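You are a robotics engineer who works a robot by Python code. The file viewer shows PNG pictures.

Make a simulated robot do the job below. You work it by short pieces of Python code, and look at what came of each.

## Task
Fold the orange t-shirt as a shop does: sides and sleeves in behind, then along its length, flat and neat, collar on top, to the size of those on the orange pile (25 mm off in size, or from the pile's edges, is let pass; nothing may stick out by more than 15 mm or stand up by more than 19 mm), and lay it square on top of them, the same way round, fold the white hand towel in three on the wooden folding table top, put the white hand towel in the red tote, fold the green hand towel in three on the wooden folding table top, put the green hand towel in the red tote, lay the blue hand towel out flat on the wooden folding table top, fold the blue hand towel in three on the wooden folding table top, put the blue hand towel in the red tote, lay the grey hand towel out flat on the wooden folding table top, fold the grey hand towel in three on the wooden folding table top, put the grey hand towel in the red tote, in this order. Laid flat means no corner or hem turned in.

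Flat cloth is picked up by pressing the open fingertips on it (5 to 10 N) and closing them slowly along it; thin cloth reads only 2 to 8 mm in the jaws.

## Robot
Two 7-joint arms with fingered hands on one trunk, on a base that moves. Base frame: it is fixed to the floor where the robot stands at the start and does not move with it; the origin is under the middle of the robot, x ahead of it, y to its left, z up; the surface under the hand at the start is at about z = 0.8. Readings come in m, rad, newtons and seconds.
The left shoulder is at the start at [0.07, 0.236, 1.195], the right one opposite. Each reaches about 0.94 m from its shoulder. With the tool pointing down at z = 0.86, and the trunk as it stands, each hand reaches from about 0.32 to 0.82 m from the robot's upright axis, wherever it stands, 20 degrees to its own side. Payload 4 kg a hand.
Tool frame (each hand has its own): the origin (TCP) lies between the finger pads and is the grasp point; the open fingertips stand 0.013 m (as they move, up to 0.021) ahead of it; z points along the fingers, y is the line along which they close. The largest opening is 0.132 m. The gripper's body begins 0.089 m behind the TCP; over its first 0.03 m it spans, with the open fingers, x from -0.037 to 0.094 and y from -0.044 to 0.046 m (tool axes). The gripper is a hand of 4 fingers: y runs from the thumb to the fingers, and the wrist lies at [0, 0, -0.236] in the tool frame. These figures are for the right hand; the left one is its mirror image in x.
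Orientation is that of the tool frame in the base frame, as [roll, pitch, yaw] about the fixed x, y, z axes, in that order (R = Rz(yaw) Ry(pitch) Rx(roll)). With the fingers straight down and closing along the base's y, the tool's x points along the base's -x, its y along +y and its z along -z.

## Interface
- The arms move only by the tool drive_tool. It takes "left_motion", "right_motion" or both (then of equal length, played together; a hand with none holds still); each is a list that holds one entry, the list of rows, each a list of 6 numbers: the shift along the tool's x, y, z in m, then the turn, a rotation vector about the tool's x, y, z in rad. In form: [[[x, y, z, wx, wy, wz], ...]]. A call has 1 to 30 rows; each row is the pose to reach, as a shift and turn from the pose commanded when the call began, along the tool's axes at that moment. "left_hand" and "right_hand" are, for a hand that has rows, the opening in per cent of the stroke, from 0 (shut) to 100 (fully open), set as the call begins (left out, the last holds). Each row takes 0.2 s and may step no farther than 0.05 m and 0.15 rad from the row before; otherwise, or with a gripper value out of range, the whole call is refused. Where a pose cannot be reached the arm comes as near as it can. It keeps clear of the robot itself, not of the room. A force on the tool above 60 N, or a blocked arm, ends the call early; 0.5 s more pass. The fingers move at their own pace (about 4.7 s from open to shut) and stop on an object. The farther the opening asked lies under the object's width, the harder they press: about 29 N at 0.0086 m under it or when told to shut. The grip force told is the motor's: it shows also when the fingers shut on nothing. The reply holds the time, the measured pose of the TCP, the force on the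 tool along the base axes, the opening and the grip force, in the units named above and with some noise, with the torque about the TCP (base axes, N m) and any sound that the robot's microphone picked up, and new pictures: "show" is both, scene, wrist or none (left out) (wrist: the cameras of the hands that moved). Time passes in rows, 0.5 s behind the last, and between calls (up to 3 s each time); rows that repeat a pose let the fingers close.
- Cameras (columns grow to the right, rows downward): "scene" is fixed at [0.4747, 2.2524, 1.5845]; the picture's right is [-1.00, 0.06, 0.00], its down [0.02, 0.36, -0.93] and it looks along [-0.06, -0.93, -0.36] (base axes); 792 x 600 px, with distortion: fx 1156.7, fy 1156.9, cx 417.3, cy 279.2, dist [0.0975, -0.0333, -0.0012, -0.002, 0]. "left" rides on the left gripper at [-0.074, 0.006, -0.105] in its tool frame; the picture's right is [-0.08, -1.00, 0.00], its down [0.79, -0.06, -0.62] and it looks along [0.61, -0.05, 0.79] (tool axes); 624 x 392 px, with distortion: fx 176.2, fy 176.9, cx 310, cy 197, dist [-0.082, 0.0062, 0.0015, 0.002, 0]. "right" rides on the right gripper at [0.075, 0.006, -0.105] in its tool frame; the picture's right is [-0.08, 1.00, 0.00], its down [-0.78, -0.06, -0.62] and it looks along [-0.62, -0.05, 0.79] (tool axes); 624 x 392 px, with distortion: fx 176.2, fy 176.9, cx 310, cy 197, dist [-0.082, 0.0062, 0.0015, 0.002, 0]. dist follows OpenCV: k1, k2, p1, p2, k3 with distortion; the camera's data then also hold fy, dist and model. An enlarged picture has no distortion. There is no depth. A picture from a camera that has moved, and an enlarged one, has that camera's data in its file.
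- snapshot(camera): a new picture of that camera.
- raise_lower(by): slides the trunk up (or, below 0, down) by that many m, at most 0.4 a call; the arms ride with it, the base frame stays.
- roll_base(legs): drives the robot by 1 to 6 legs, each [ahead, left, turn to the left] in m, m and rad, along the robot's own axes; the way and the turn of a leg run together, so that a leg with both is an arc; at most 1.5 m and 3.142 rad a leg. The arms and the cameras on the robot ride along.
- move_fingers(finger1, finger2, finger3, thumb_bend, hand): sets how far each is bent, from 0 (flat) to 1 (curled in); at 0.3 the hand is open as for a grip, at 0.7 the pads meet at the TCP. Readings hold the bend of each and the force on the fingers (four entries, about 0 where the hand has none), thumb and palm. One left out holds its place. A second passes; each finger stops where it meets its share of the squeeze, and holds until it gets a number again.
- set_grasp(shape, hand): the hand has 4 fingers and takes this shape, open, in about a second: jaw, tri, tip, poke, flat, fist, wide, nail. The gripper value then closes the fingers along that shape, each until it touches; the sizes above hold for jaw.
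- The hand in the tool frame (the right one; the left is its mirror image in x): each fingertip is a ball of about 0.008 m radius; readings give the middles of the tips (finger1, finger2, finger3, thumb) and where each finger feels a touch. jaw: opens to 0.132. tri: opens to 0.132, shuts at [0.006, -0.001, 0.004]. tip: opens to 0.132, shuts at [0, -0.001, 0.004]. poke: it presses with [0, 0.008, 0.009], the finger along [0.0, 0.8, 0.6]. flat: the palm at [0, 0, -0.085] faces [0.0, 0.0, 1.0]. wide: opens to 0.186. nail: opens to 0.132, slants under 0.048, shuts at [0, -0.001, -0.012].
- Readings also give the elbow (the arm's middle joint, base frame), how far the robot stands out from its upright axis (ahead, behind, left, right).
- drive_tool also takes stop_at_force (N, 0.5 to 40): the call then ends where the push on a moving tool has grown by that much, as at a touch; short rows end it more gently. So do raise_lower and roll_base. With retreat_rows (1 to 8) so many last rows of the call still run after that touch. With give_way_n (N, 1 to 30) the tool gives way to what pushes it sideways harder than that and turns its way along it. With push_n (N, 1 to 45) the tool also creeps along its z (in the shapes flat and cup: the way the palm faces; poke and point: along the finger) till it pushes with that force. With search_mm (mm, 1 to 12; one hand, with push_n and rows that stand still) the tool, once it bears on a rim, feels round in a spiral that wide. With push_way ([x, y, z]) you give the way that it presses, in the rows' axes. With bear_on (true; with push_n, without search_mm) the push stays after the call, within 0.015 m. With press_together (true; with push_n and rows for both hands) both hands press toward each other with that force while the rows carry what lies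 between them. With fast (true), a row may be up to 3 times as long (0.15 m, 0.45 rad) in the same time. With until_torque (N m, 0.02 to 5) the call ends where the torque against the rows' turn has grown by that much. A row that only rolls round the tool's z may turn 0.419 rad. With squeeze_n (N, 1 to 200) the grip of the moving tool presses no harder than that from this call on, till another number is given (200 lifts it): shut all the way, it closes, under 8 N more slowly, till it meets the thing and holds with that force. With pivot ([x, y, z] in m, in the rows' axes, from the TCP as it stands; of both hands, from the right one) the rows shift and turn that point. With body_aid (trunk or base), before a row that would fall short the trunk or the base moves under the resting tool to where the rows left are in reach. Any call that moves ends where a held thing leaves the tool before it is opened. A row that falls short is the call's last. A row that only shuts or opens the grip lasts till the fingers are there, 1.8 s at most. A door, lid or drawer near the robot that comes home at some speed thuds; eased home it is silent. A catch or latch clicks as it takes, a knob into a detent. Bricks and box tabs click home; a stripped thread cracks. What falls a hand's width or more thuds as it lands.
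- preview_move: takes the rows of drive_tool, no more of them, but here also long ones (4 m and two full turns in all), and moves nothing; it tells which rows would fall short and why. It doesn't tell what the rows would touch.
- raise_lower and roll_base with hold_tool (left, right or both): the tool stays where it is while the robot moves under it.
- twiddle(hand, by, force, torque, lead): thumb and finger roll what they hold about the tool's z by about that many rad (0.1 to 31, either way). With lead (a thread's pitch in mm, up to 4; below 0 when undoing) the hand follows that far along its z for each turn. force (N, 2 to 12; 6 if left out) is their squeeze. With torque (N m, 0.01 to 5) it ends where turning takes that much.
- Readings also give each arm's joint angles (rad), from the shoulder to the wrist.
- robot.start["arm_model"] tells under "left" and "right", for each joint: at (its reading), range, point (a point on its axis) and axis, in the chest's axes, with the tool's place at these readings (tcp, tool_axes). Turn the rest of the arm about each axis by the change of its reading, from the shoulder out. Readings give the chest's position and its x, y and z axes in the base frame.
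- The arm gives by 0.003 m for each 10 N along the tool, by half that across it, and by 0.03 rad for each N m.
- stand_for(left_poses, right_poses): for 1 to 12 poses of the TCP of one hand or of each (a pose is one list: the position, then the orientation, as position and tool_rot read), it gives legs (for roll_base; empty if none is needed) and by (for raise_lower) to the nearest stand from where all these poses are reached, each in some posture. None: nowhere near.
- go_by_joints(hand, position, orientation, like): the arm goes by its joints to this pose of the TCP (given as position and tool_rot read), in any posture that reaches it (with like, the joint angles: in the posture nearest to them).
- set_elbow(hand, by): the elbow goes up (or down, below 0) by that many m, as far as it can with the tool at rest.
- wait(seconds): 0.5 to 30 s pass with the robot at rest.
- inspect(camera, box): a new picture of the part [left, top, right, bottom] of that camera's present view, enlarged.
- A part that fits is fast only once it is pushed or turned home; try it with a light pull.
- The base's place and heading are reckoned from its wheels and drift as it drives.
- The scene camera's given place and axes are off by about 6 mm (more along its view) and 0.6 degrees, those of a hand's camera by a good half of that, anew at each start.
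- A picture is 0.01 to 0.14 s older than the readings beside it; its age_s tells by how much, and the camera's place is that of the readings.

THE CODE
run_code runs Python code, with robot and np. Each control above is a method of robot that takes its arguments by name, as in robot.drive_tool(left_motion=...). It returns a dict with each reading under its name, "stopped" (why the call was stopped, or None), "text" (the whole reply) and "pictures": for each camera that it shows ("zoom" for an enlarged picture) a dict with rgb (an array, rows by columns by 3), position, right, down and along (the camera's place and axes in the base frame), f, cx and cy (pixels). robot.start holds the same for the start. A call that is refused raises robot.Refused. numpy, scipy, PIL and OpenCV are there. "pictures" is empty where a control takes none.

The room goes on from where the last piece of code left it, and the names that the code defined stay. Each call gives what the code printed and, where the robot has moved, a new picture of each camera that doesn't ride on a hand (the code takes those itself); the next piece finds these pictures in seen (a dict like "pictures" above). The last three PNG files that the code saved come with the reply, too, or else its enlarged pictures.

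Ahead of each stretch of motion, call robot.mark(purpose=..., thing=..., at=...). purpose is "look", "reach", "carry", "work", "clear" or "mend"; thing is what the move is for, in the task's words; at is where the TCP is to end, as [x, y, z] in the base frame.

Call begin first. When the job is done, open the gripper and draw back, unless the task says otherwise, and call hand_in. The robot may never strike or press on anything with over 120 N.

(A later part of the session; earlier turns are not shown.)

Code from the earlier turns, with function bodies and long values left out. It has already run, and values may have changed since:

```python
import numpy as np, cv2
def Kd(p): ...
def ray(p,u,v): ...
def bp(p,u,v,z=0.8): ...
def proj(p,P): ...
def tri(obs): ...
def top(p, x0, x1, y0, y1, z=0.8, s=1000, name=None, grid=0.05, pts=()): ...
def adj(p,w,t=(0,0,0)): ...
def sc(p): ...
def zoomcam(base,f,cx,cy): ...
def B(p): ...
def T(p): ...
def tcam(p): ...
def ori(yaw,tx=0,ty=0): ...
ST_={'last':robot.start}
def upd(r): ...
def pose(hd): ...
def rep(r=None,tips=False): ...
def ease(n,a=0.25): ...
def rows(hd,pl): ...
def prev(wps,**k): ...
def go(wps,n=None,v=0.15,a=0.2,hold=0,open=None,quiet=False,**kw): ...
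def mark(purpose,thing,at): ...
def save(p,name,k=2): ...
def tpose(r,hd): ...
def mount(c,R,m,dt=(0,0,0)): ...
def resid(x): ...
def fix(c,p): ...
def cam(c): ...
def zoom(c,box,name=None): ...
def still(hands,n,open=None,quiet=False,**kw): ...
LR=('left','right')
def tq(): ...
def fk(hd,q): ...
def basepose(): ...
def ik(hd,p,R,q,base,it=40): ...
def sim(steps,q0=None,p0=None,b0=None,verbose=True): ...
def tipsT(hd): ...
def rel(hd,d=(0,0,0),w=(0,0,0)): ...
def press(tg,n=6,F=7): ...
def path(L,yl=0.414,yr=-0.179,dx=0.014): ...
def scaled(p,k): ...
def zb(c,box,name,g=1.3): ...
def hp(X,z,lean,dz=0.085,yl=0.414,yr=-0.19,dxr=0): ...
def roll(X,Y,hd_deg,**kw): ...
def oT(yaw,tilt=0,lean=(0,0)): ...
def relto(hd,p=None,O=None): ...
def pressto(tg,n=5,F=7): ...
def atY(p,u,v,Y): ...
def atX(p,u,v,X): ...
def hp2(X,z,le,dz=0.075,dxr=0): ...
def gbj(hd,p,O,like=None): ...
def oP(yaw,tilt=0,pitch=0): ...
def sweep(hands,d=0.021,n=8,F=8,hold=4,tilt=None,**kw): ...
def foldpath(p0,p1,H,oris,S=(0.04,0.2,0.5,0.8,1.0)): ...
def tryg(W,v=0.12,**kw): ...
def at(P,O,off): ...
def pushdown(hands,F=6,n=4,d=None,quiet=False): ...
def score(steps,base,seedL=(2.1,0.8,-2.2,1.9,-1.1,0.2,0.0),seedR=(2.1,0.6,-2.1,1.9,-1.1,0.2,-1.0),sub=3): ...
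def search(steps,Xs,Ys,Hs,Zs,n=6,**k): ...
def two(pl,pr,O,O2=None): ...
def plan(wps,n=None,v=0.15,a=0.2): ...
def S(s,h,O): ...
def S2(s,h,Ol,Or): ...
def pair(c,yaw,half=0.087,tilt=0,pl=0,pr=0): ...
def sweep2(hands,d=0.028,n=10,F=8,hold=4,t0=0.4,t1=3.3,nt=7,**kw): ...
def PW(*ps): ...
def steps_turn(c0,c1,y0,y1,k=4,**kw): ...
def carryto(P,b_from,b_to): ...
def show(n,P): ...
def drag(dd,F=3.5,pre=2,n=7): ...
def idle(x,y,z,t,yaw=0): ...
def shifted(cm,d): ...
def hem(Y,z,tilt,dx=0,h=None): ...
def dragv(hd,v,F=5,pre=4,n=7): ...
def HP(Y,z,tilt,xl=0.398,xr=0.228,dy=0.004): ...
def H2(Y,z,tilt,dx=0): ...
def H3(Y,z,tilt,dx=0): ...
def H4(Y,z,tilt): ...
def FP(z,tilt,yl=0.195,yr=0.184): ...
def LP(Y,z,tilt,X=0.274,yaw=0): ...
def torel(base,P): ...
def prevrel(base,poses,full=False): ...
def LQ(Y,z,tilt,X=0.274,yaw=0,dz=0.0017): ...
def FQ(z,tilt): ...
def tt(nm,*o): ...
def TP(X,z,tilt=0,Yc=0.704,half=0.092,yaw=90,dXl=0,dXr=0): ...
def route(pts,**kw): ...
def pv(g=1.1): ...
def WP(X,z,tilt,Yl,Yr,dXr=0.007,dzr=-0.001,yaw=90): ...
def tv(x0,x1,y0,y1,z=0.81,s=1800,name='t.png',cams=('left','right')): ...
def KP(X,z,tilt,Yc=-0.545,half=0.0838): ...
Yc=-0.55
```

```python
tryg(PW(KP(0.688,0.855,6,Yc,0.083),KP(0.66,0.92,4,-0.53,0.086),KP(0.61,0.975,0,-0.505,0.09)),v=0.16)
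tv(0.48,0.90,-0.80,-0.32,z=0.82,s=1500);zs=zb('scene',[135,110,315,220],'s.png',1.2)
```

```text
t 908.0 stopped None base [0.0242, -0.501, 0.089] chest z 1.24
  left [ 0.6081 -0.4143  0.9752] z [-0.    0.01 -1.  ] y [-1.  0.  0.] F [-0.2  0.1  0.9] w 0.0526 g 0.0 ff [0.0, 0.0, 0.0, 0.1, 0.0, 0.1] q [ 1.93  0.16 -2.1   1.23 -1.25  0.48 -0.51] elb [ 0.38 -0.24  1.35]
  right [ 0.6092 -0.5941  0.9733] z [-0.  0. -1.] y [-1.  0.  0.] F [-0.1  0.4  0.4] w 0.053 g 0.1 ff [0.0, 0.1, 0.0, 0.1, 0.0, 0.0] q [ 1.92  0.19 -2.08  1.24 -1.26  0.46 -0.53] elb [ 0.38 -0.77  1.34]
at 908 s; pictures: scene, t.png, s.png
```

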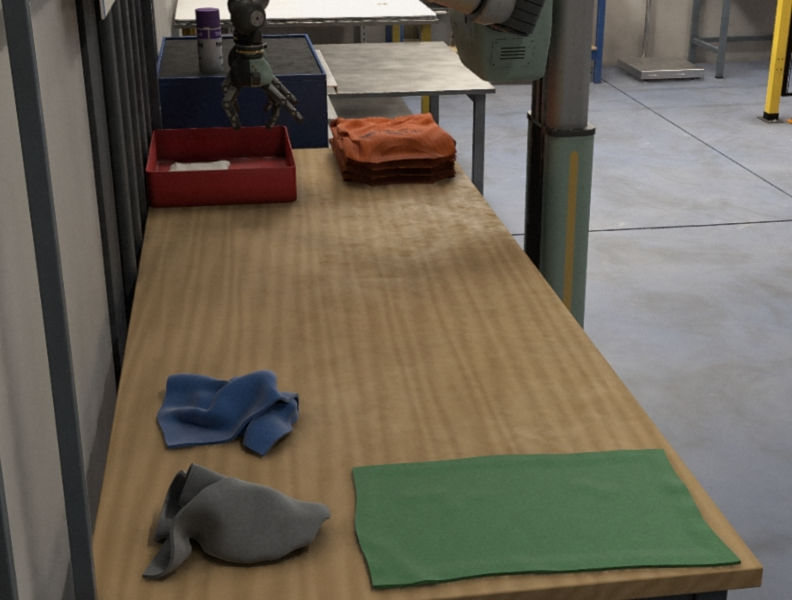

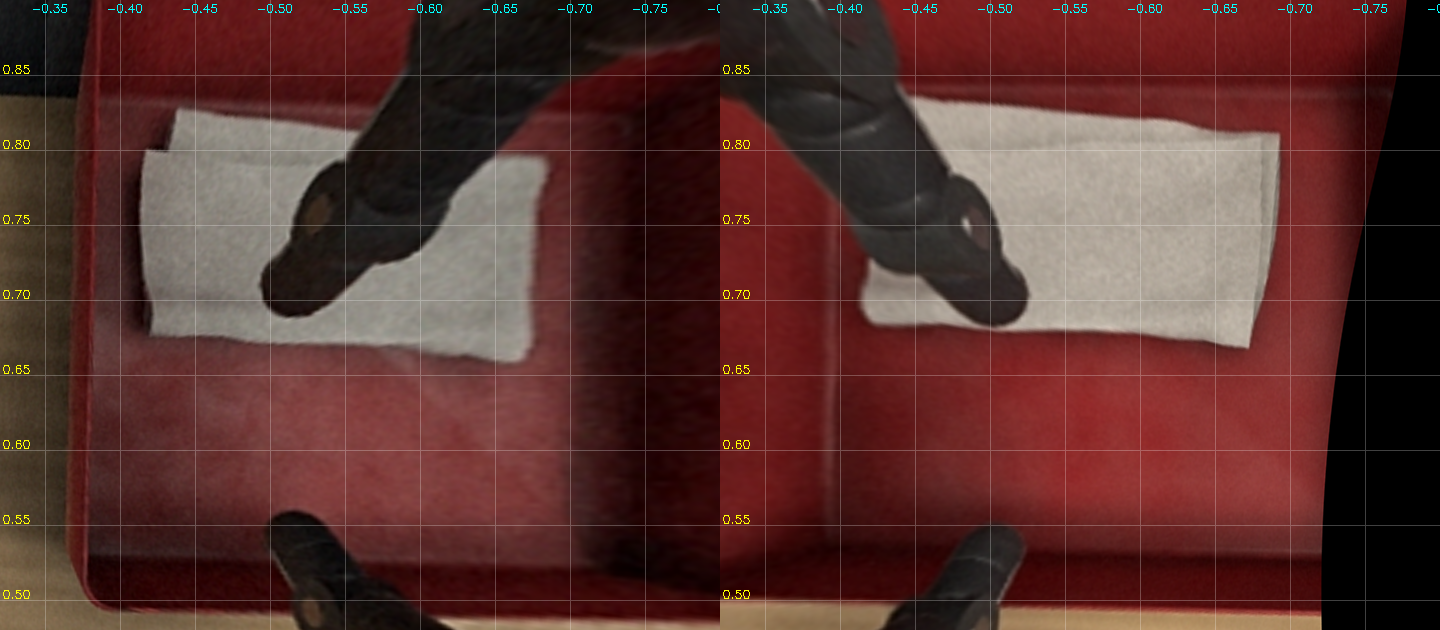

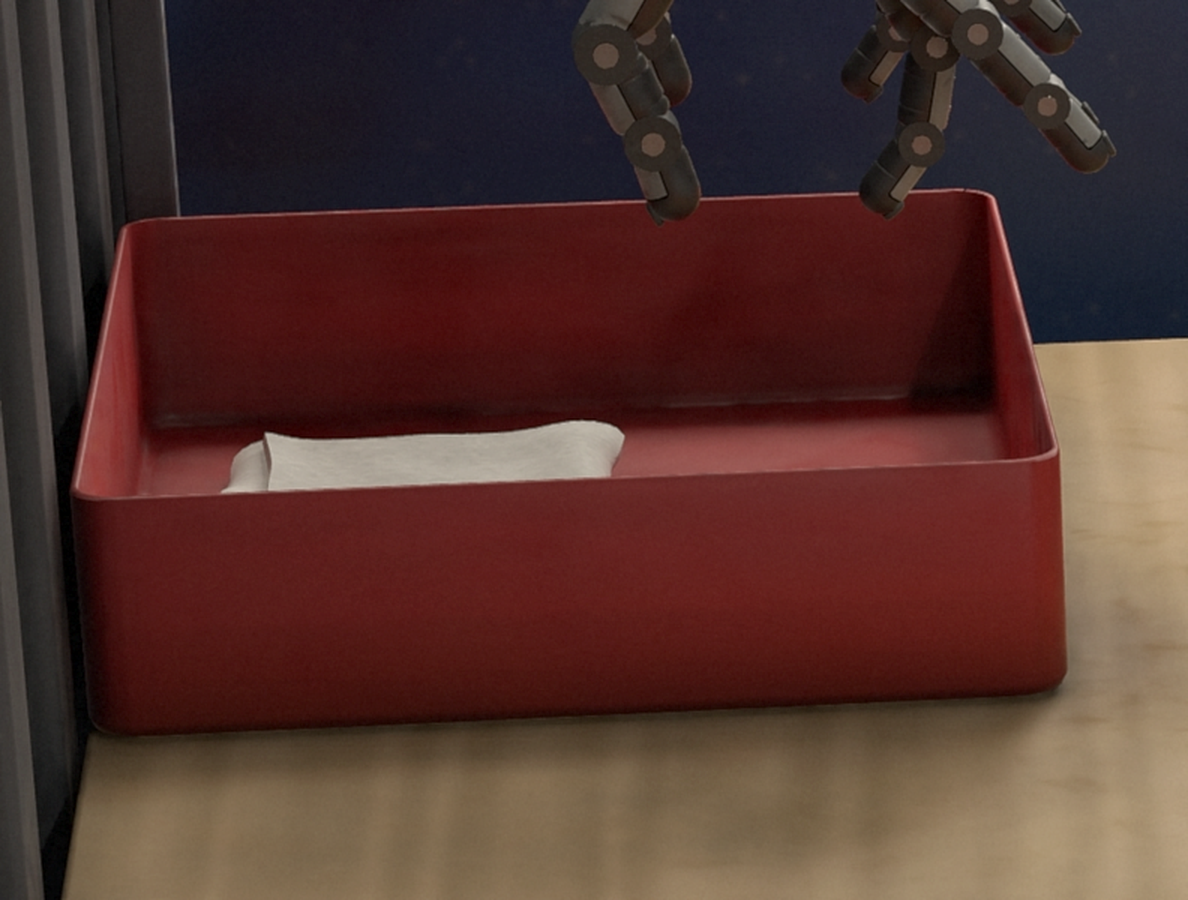

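```python
zs=zb('scene',[640,510,780,600],'s.png',1.6)
seq=[TP(0.50,0.95,Yc=1.0),TP(0.532,0.815,-3,Yc=1.0),TP(0.505,0.817,-6,Yc=1.0),TP(0.42,0.9,0,Yc=1.0),TP(0.25,0.83,-14,Yc=1.0),TP(0.16,0.815,2,Yc=1.0),TP(0.27,0.91,-10,Yc=1.0),TP(0.36,0.83,-22,Yc=1.0),TP(0.44,0.84,4,Yc=1.0),TP(0.47,1.04,8,half=0.084,Yc=1.0)]
for bx,by,cz in [(-0.175,1.0,1.24),(-0.175,1.0,1.19),(-0.175,1.0,1.15),(-0.16,0.95,1.19),(-0.13,0.88,1.24),(-0.13,0.88,1.19)]:
    nb=(bx,by,0,cz);Ps=[torel(nb,P) for P in seq]
    t=robot.preview_move(**{h+'_motion':[[relto(h,*P[h]) for P in Ps]] for h in LR})['text']
    print(nb,' | '.join(x[:130] for x in t.split('\n') if 'fingertips' not in x))
```

```text
(-0.175, 1.0, 0, 1.24) left hand would fall short: row 2, 3 (row 2: joint 3 at its end (1 is at the shoulder); short by 0.034 m and 0.017 rad; another po | right hand would fall short: row 2, 3 (row 2: joint 3 at its end (1 is at the shoulder); short by 0.031 m and 0.017 rad; another p
(-0.175, 1.0, 0, 1.19) left hand would fall short: row 2 (row 2: the arm would meet the other arm; short by 0.029 m and 0.017 rad; another posture of the | right hand would fall short: row 2 (row 2: joint 3 at its end (1 is at the shoulder); short by 0.018 m and 0.0 rad; another postur
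(-0.175, 1.0, 0, 1.15) left hand would fall short: row 2 (row 2: joint 3 at its end (1 is at the shoulder); short by 0.012 m and 0.017 rad; another postu | right hand would fall short: row 2 (row 2: joint 3 at its end (1 is at the shoulder); short by 0.011 m and 0.0 rad; another postur
(-0.16, 0.95, 0, 1.19) right hand would fall short: row 2 (row 2: joint 3 at its end (1 is at the shoulder); short by 0.012 m and 0.0 rad; another postur
(-0.13, 0.88, 0, 1.24) right hand would fall short: row 2 (row 2: joint 3 at its end (1 is at the shoulder); short by 0.019 m and 0.0 rad; the last pose 
(-0.13, 0.88, 0, 1.19) left hand would fall short: row 6 (row 6: joint 4 at its end (1 is at the shoulder); short by 0.018 m and 0.052 rad; another postu
at 908 s; pictures: scene, s.png
```

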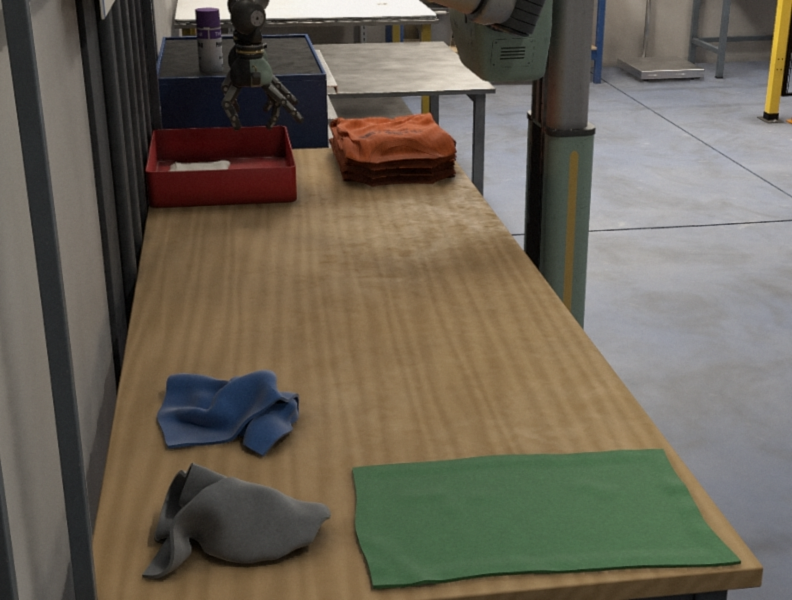

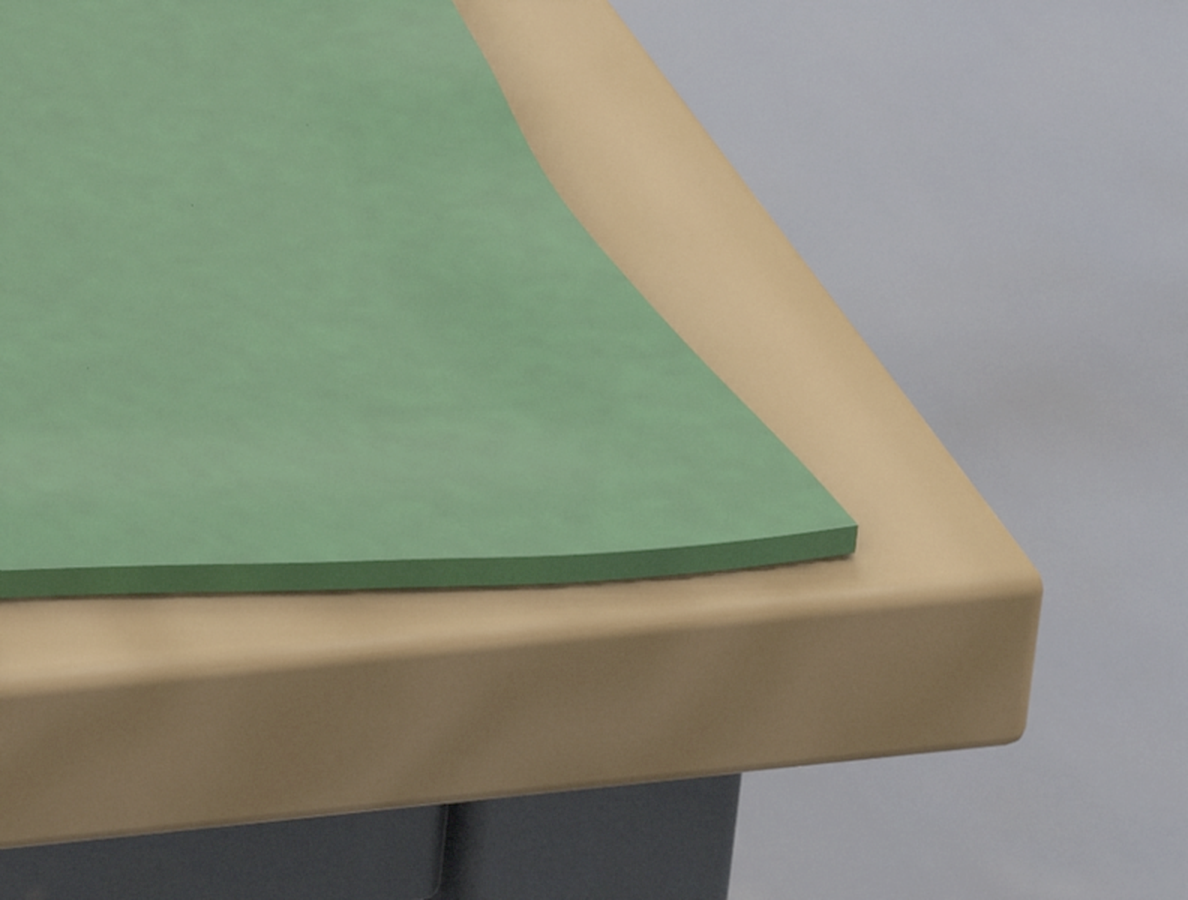

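```python
c=bp(zs,1040,580,0.801);print('corner',c.round(3))
for Y in(1.13,1.12,1.11): print(Y,atY(zs,740,780,Y).round(3),atY(zs,445,810,Y).round(3))
b=basepose();print(b)
zr=zb('right',[420,150,624,392],'r.png',1.3);zl=zb('left',[0,0,260,260],'l.png',1.3)
for bx,by,cz in [(-0.15,0.99,1.2),(-0.14,0.97,1.22),(-0.13,0.92,1.22),(-0.12,0.88,1.24),(-0.11,0.88,1.24),(-0.13,0.88,1.215)]:
    nb=(bx,by,0,cz);Ps=[torel(nb,P) for P in seq]
    t=robot.preview_move(**{h+'_motion':[[relto(h,*P[h]) for P in Ps]] for h in LR})['text']
    print(nb,' | '.join(x[:130] for x in t.split('\n') if 'fingertips' not in x))
```

```text
corner [0.1   1.152 0.801]
1.13 [0.128 1.13  0.757] [0.171 1.13  0.757]
1.12 [0.123 1.12  0.749] [0.166 1.12  0.749]
1.11 [0.118 1.11  0.741] [0.161 1.11  0.741]
[-0.02174383 -0.50111261 -0.15067562  1.24      ]
(-0.15, 0.99, 0, 1.2) every row is in reach
(-0.14, 0.97, 0, 1.22) every row is in reach
(-0.13, 0.92, 0, 1.22) every row is in reach
(-0.12, 0.88, 0, 1.24) every row is in reach
(-0.11, 0.88, 0, 1.24) left hand would fall short: row 6 (row 6: joint 4 at its end (1 is at the shoulder); short by 0.006 m and 0.017 rad; another postu
(-0.13, 0.88, 0, 1.215) left hand would fall short: row 6 (row 6: joint 4 at its end (1 is at the shoulder); short by 0.007 m and 0.017 rad; another postu | right hand would fall short: row 2 (row 2: joint 3 at its end (1 is at the shoulder); short by 0.01 m and 0.0 rad; the last pose i
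at 908 s; pictures: scene, r.png, l.png
```

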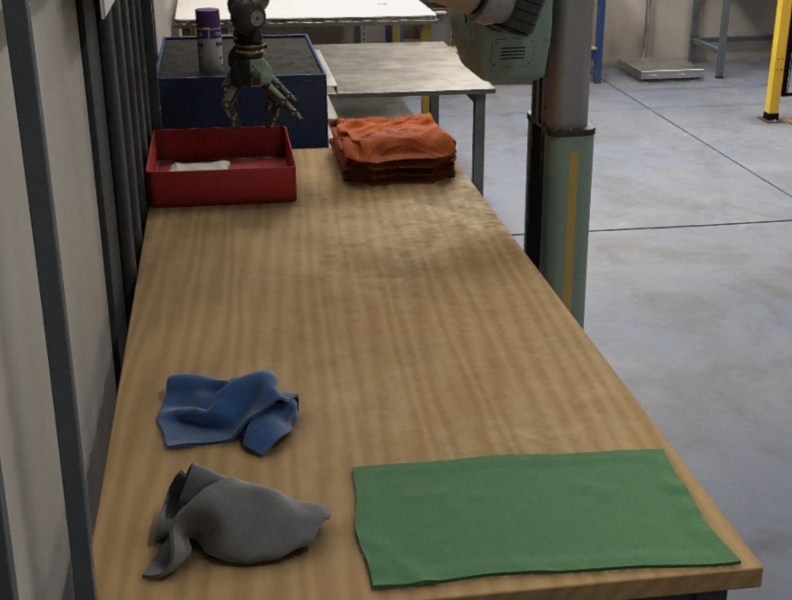

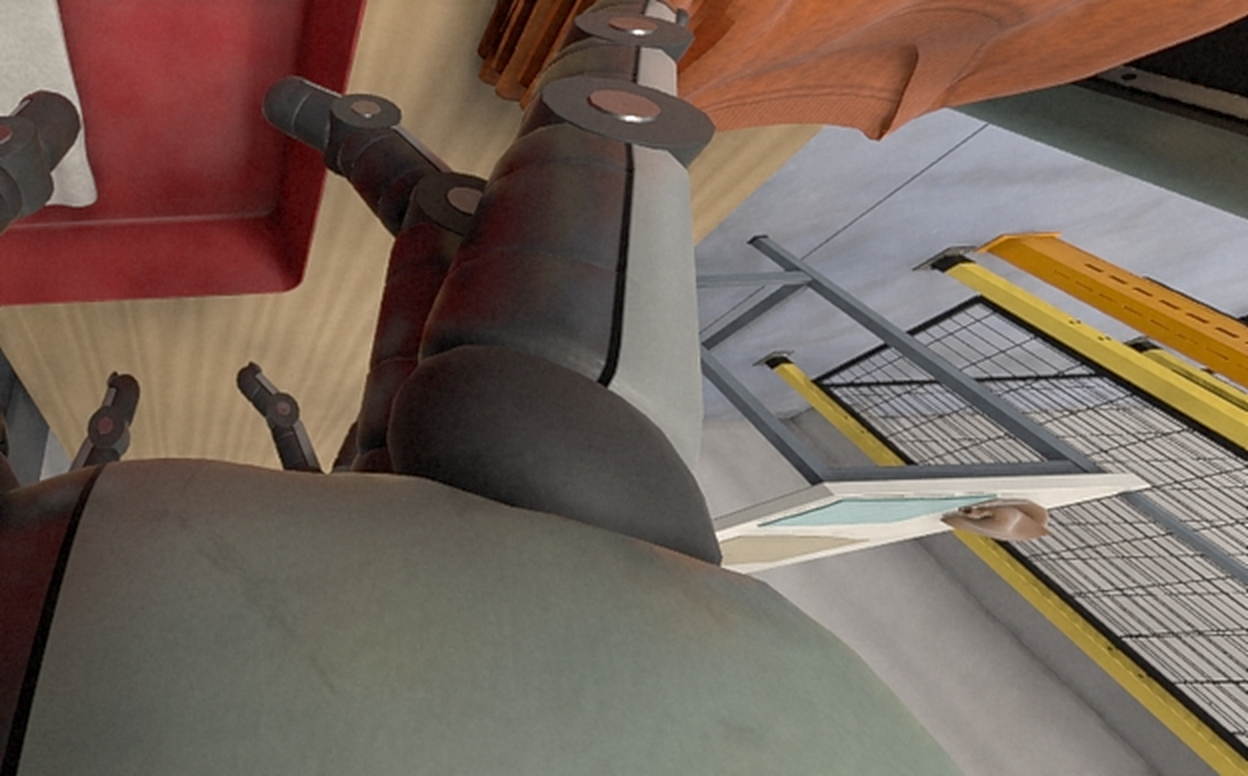

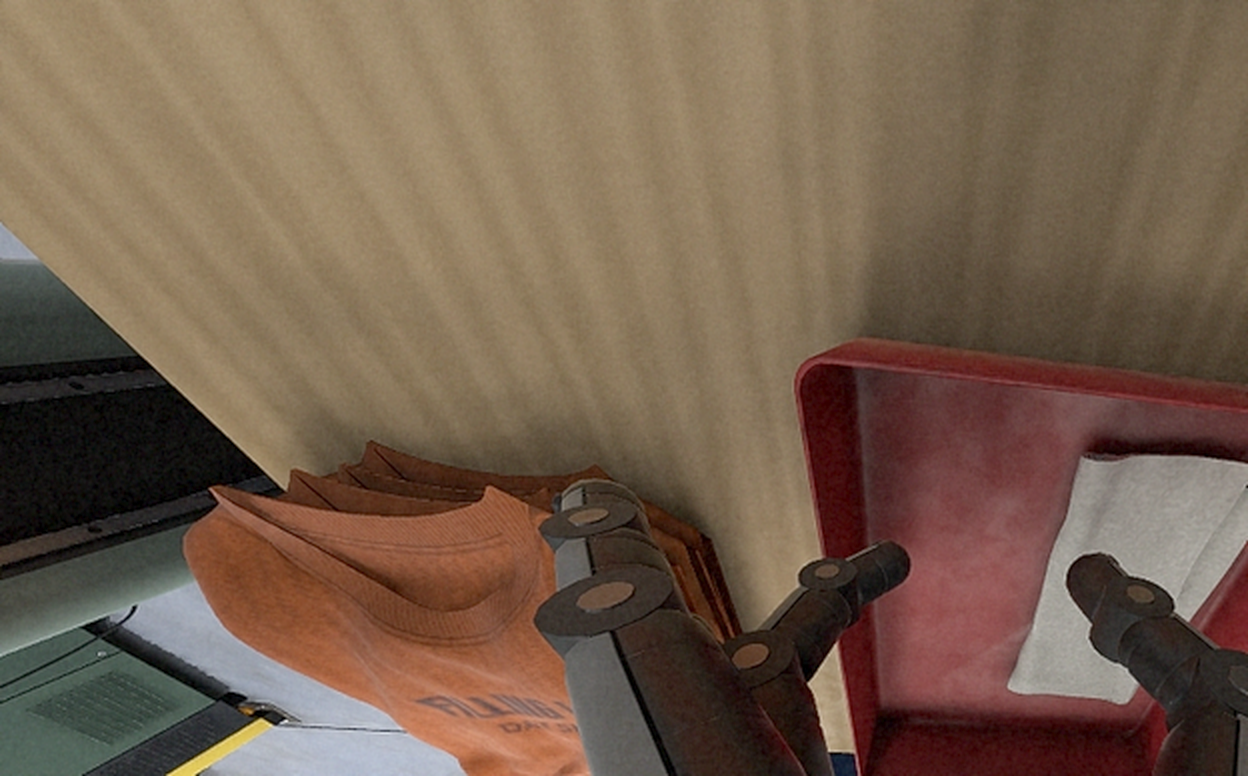

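```python
print('other table foot',bp(zr,758,240,0).round(2),'top',bp(zr,1148,483,0.9).round(2),bp(zr,830,483,0.9).round(2))
for nb in [(-0.125,0.87,10,1.24),(-0.11,0.85,12,1.24),(-0.14,0.89,10,1.24),(-0.12,0.88,6,1.24),(-0.10,0.87,10,1.24),(-0.125,0.87,15,1.24)]:
    Ps=[torel(nb,P) for P in seq]
    t=robot.preview_move(**{h+'_motion':[[relto(h,*P[h]) for P in Ps]] for h in LR})['text']
    print(nb,' | '.join(x[:130] for x in t.split('\n') if 'fingertips' not in x))
```

```text
other table foot [-1.52  0.76  0.  ] top [-0.64  0.13  0.9 ] [-0.22  0.1   0.9 ]
(-0.125, 0.87, 10, 1.24) every row is in reach
(-0.11, 0.85, 12, 1.24) every row is in reach
(-0.14, 0.89, 10, 1.24) left hand would fall short: row 2 (row 2: joint 3 at its end (1 is at the shoulder); short by 0.019 m and 0.0 rad; another posture
(-0.12, 0.88, 6, 1.24) every row is in reach
(-0.1, 0.87, 10, 1.24) every row is in reach
(-0.125, 0.87, 15, 1.24) left hand would fall short: row 2, 3 (row 2: joint 3 at its end (1 is at the shoulder); short by 0.032 m and 0.017 rad; another po
at 908 s; pictures: scene
```

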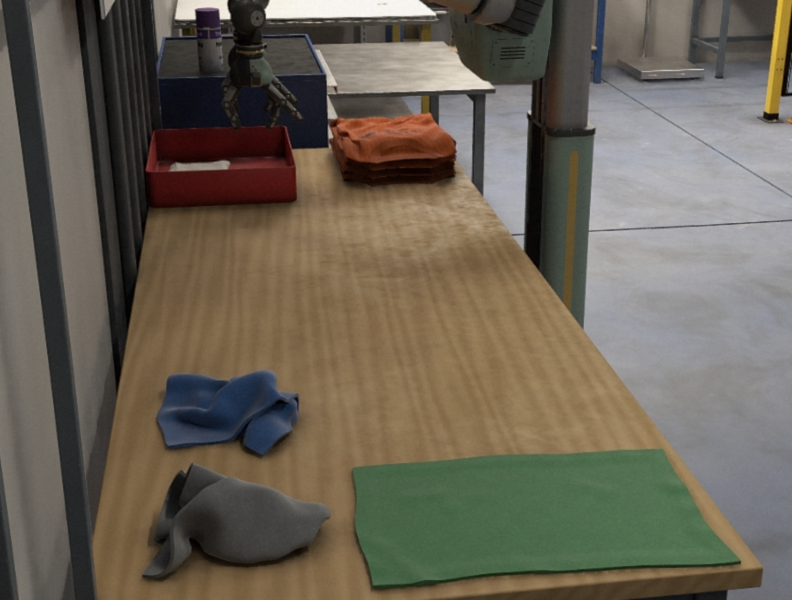

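```python
mark('reach','green hand towel',(0.53,1.0,0.82))
route([(-0.118,0.845,8)])
zl,zr=tv(0.05,0.65,0.78,1.22,z=0.805,s=1500)
```

```text
t 914.6 stopped None base [-0.2139, 0.8747, 0.23] chest z 1.2398
  left [0.4776 1.0578 0.9752] z [-0.  0. -1.] y [-0.99 -0.13  0.  ] F [-0.7  0.3  1.3] w 0.0526 g 0.0 ff [0.1, 0.1, 0.0, 0.0, 0.0, 0.0] q [ 1.93  0.16 -2.1   1.23 -1.25  0.48 -0.51] elb [0.23 1.2  1.35]
  right [0.5031 0.8795 0.9734] z [-0. -0. -1.] y [-0.99 -0.13  0.  ] F [0.2 0.7 0. ] w 0.053 g 0.1 ff [0.0, 0.0, 0.1, 0.0, 0.0, 0.0] q [ 1.92  0.19 -2.08  1.24 -1.27  0.46 -0.53] elb [0.3  0.67 1.34]
base now [-0.133  0.891  7.928  1.24 ]
at 915 s; pictures: scene, t.png
```

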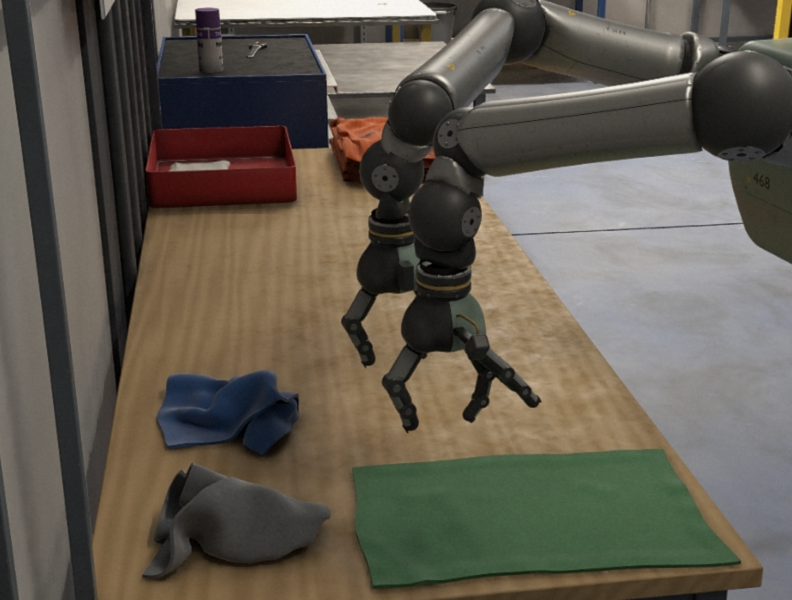

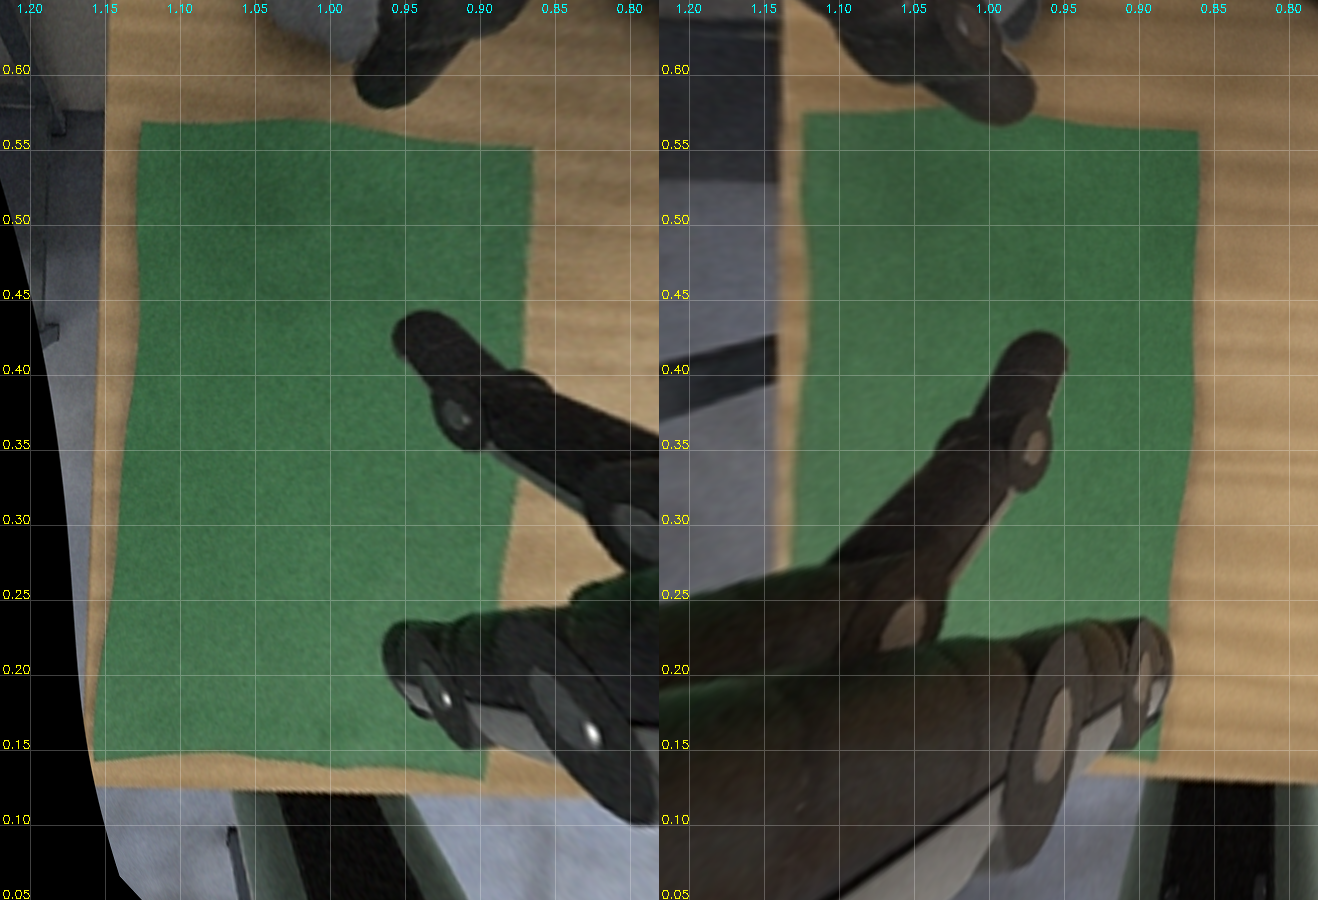

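```python
YW=87
Ol=oP(YW,-3.0);Or=oP(YW,-2.6)
pl=np.array([0.568+0.013-0.035,1.086,0.821]);pr=np.array([0.564+0.013-0.035,0.903,0.820])
W={'left':[(pl+[-0.01,0,0.04],Ol),(pl-[0,0,0.008],Ol)],'right':[(pr+[-0.01,0,0.04],Or),(pr-[0,0,0.008],Or)]}
prev(W);
```

```text
left hand would fall short: row 7, 8 (row 7: joint 3 at its end (1 is at the shoulder); short by 0.017 m and 0.0 rad; another posture of the arm reaches the last pose; with body_aid the robot looks for a place from which the rows are in reach)
left fingertips at the last pose, as now bent (base frame): [[0.343, 1.149, 0.83], [0.411, 1.129, 0.81], [0.346, 1.103, 0.829], [0.481, 1.131, 0.807]]
right fingertips at the last pose, as now bent (base frame): [[0.359, 0.921, 0.826], [0.424, 0.946, 0.808], [0.356, 0.967, 0.828], [0.495, 0.949, 0.806]]
at 915 s; pictures: scene
```

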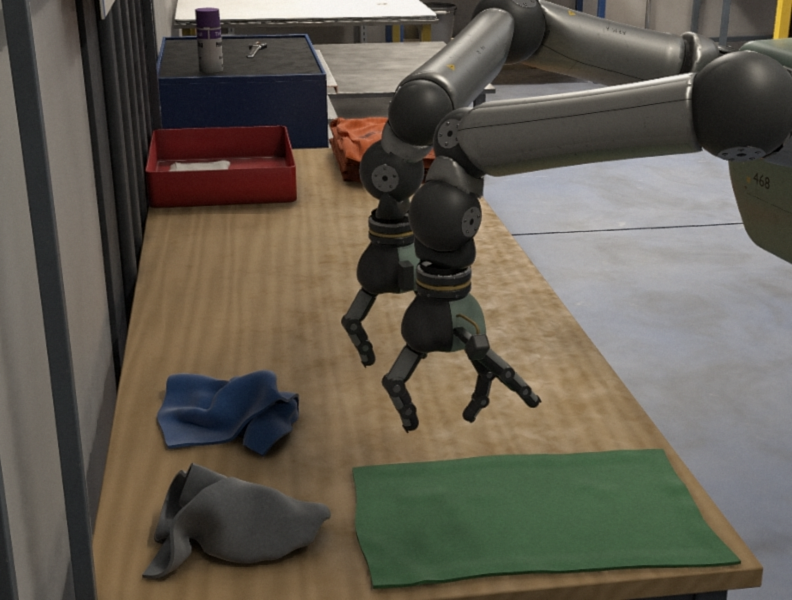

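```python
def GP(s,z,tilt,half=0.092,c0=(0.14,1.0215),ang=-3.4,dzr=-0.001,ds=(0,0)):
    "pair across a towel whose axis starts at c0 (near hem) with angle ang; s along the axis"
    u=np.array([np.cos(np.radians(ang)),np.sin(np.radians(ang)),0]);w=np.array([-u[1],u[0],0]);c=np.array([*c0,z])+u*s
    return {'left':(c+w*half+u*ds[0],oP(90+ang,tilt)),'right':(c-w*half+u*ds[1]+[0,0,dzr],oP(90+ang,tilt))}
seq=[{'left':(pl-[0,0,0.008],Ol),'right':(pr-[0,0,0.008],Or)},GP(0.38,0.815,-6),GP(0.29,0.9,3),GP(0.11,0.83,-14),GP(0.025,0.813,2),GP(0.15,0.91,-10),GP(0.23,0.83,-22),GP(0.31,0.84,4),GP(0.34,1.04,8,half=0.084)]
b=basepose()
for nb in [(b[0],b[1],b[2],1.20),(b[0],b[1],b[2],1.17),(b[0]+0.025,b[1],b[2],1.24),(b[0],b[1],2,1.24),(b[0]+0.02,b[1]-0.01,3,1.24)]:
    Ps=[torel(nb,P) for P in seq]
    t=robot.preview_move(**{h+'_motion':[[relto(h,*P[h]) for P in Ps]] for h in LR})['text']
    print(np.round(nb,3),' | '.join(x[:130] for x in t.split('\n') if 'fingertips' not in x))
```

```text
[-0.133  0.891  7.928  1.2  ] left hand would fall short: row 1 (row 1: joint 3 at its end (1 is at the shoulder); short by 0.007 m and 0.017 rad; another postu
[-0.133  0.891  7.928  1.17 ] every row is in reach
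[-0.108  0.891  7.928  1.24 ] every row is in reach
[-0.133  0.891  2.     1.24 ] right hand would fall short: row 1 (row 1: joint 3 at its end (1 is at the shoulder); short by 0.015 m and 0.0 rad; the last pose 
[-0.113  0.881  3.     1.24 ] every row is in reach
at 915 s; pictures: scene
```

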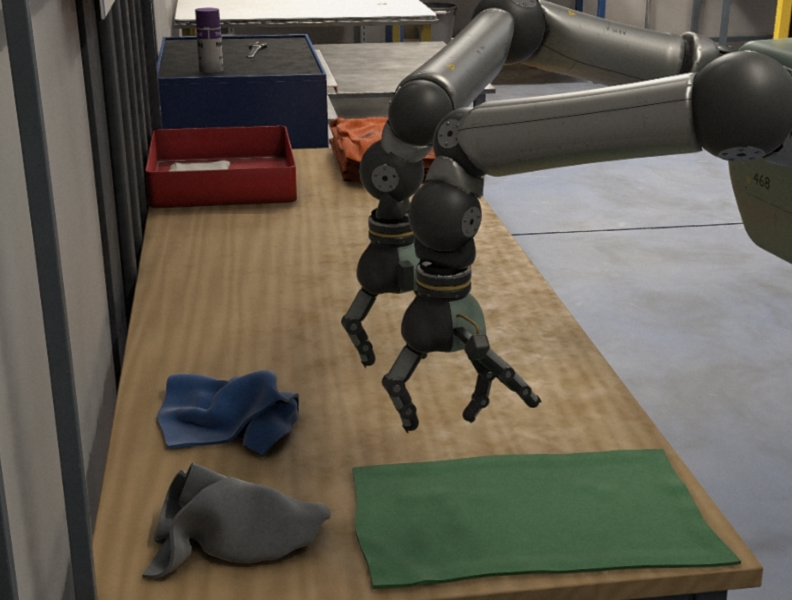

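```python
route([(-0.103,0.884,basepose()[2])])
W={'left':[(pl+[-0.006,0,0.045],Ol)],'right':[(pr+[-0.006,0,0.045],Or)]}
tryg(W,v=0.14,quiet=True)
zl,zr=tv(0.40,0.62,0.82,1.18,z=0.805,s=2000)
```

```text
t 916.1 stopped None base [-0.1828, 0.8655, 0.228] chest z 1.2398
  left [0.5096 1.0485 0.9746] z [-0.  0. -1.] y [-0.99 -0.13  0.  ] F [-0.6  0.1  0.9] w 0.0526 g 0.0 ff [0.1, 0.0, 0.0, 0.0, 0.0, 0.0] q [ 1.93  0.16 -2.1   1.23 -1.25  0.48 -0.51] elb [0.26 1.19 1.35]
  right [0.5349 0.8703 0.9723] z [-0.01 -0.   -1.  ] y [-0.99 -0.13  0.01] F [-0.5  0.7  0.1] w 0.053 g 0.0 ff [0.0, 0.0, 0.1, 0.1, 0.1, 0.0] q [ 1.92  0.19 -2.08  1.24 -1.26  0.46 -0.53] elb [0.33 0.66 1.34]
base now [-0.103  0.879  7.813  1.24 ]
at 918 s; pictures: scene, t.png
```

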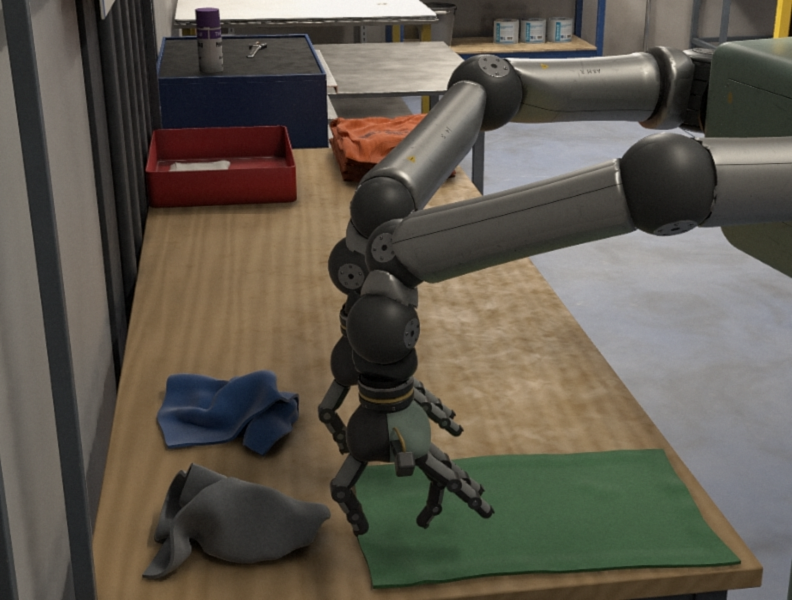

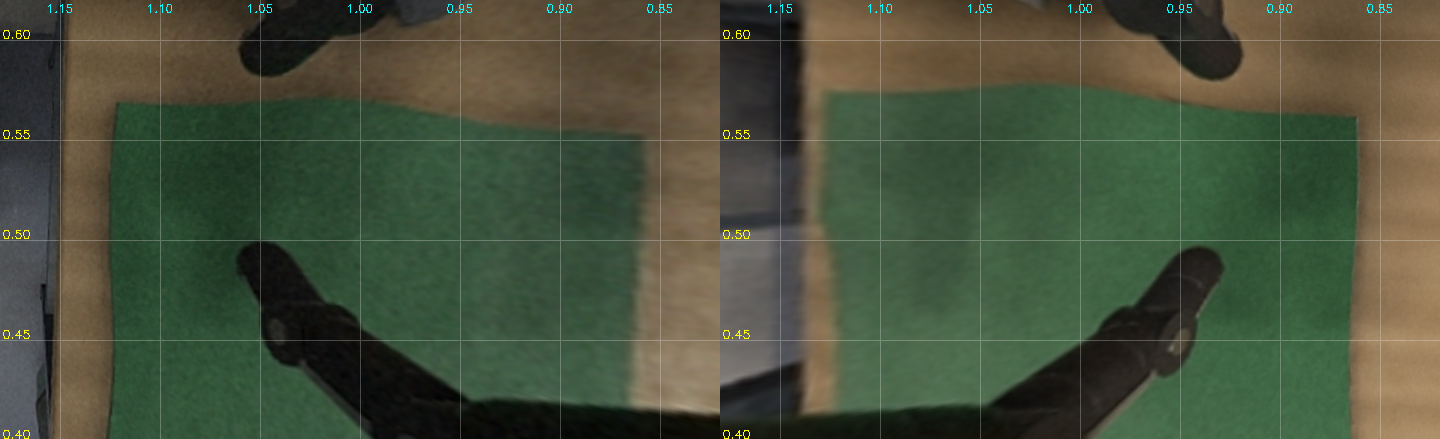

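```python
pl[1]=1.083
tryg({'left':[(pl,Ol)],'right':[(pr,Or)]},v=0.10,quiet=True)
pressto({'left':(None,Ol),'right':(None,Or)},5,7)
r=ST_['last'];ok=min(r['left_finger forces'][4],r['right_finger forces'][4])>1.0;print(ok)
if ok:
    mark('work','green hand towel',(0.37,1.0,0.825))
    sweep2(LR,d=-0.027,n=10,F=7,hold=4,t0={'left':-0.3,'right':-0.2},t1={'left':-2.5,'right':-2.2})
zl,zr=pv();zs=zb('scene',[280,400,520,580],'s.png',1.2)
```

```text
t 920.6 stopped None base [-0.183, 0.8656, 0.228] chest z 1.2401
  left [0.546  1.0828 0.817 ] z [-0.05  0.   -1.  ] y [-1.    0.05  0.05] F [-0.5 -0.1  4.7] w 0.0526 g 0.0 ff [0.1, 0.0, 0.1, 0.0, 2.0, 0.1] q [ 1.57 -0.02 -2.27  0.68 -1.13  0.55 -0.95] elb [0.28 1.14 1.22]
  right [0.5434 0.9036 0.816 ] z [-0.04  0.   -1.  ] y [-1.    0.05  0.04] F [-0.5  0.3  8.6] w 0.0528 g 0.1 ff [0.0, 0.1, 0.1, 0.1, 7.5, 0.0] q [ 1.59 -0.   -2.16  0.86 -1.13  0.42 -0.44] elb [0.34 0.73 1.23]
   left tool torque [ 0.12 -0.02  0.01] tool F [ 0.1  0.7 -4.7]
   right tool torque [0.3  0.13 0.03] tool F [-0.3  0.8 -8.6]
True
t 923.9 stopped None base [-0.1829, 0.8656, 0.228] chest z 1.2399
  left [0.5186 1.0845 0.8181] z [-0.09  0.01 -1.  ] y [-0.99  0.05  0.09] F [ 0.1 -0.4  6.6] w 0.0026 g 28.9 ff [0.0, 0.0, 0.0, 0.1, 0.5, 0.0] q [ 1.6   0.05 -2.21  0.84 -1.17  0.48 -0.91] elb [0.28 1.16 1.23]
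    tips [[-0.0225, 0.0883, -0.0021], [-0.0009, 0.0043, 0.0051], [0.0235, 0.0888, -0.0027], [-0.0003, -0.0169, 0.004]] [0.15, 0.72, 0.15, 0.66]
  right [0.5171 0.9049 0.8165] z [-0.08  0.   -1.  ] y [-1.    0.05  0.08] F [0.5 0.9 4.6] w 0.0 g 25.8 ff [0.0, 0.0, 0.0, 0.0, 2.3, 0.0] q [ 1.6   0.04 -2.11  0.98 -1.16  0.39 -0.39] elb [0.34 0.72 1.24]
    tips [[0.0231, 0.1005, -0.0098], [0.0006, 0.0078, 0.006], [-0.0229, 0.1026, -0.0118], [0.0, -0.0134, 0.0039]] [0.03, 0.69, 0.0, 0.69]
at 924 s; pictures: scene, lr.png, s.png
```

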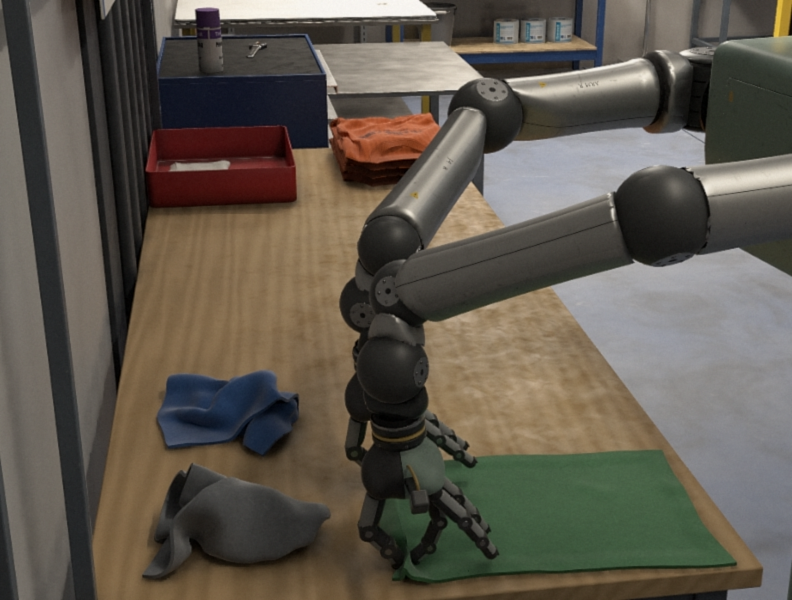

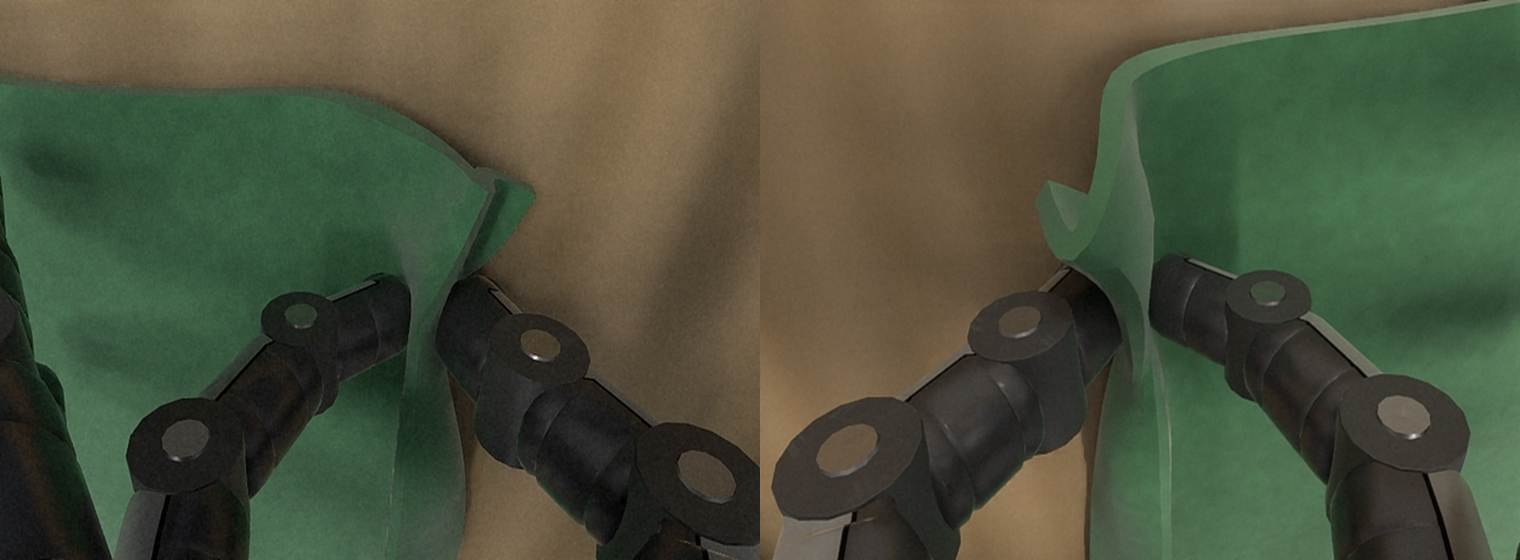

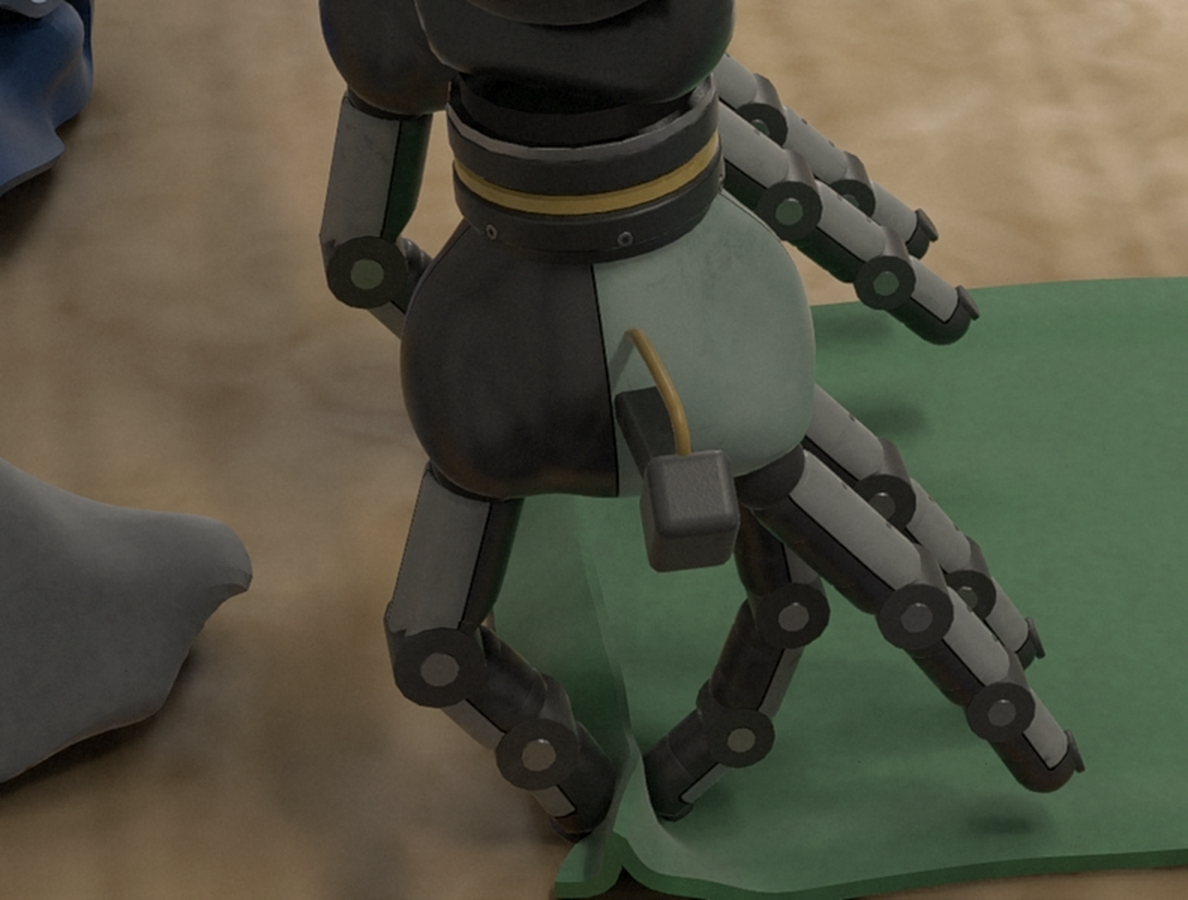

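```python
def ARC(P0,u,pts,yaw,dY=(0,0),zb_=None):
    "pts: (along u, height z, tilt); from the pinch places P0"
    S=pts[-1][0];out=[]
    for s,z,t in pts:
        out.append({h:(np.array([P0[h][0]+u[0]*s,P0[h][1]+u[1]*s+dY[i]*s/S,z-(0.0015 if h=='right' else 0)]),oP(yaw,t)) for i,h in enumerate(LR)})
    return out
P0={h:pose(h)[0] for h in LR};u=-np.array([np.cos(np.radians(-2)),np.sin(np.radians(-2))])
A=ARC(P0,u,[(0.011,0.843,-4),(0.045,0.880,0),(0.086,0.896,4),(0.127,0.876,6),(0.149,0.847,6),(0.157,0.826,5)],87.5)
tryg(PW(*A),v=0.10)
mark('clear','green hand towel',A[-1]['left'][0])
go(PW(ARC(P0,u,[(0.158,0.827,2)],87.5)[0]),n=5,open=45,quiet=True)
zl,zr=tv(0.10,0.52,0.82,1.18,z=0.812,s=2000);zs=zb('scene',[390,420,630,600],'s.png',1.3)
```

```text
t 927.4 stopped None base [-0.183, 0.8656, 0.228] chest z 1.2399
  left [0.3607 1.0895 0.825 ] z [ 0.09 -0.01 -1.  ] y [-1.    0.04 -0.09] F [-0.2 -0.5  3.2] w 0.0029 g 29.1 ff [0.1, 0.0, 0.0, 0.0, 0.1, 0.0] q [ 1.68  0.55 -2.05  1.91 -1.1  -0.13 -0.43] elb [0.22 1.32 1.26]
  right [0.3577 0.9101 0.8227] z [ 0.08 -0.01 -1.  ] y [-1.    0.04 -0.08] F [-0.4  0.7  0.4] w 0.0004 g 28.7 ff [0.0, 0.1, 0.0, 0.0, 0.0, 0.1] q [ 1.64  0.22 -1.99  1.83 -1.18 -0.12  0.19] elb [0.35 0.65 1.25]
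at 930 s; pictures: scene, t.png, s.png
```

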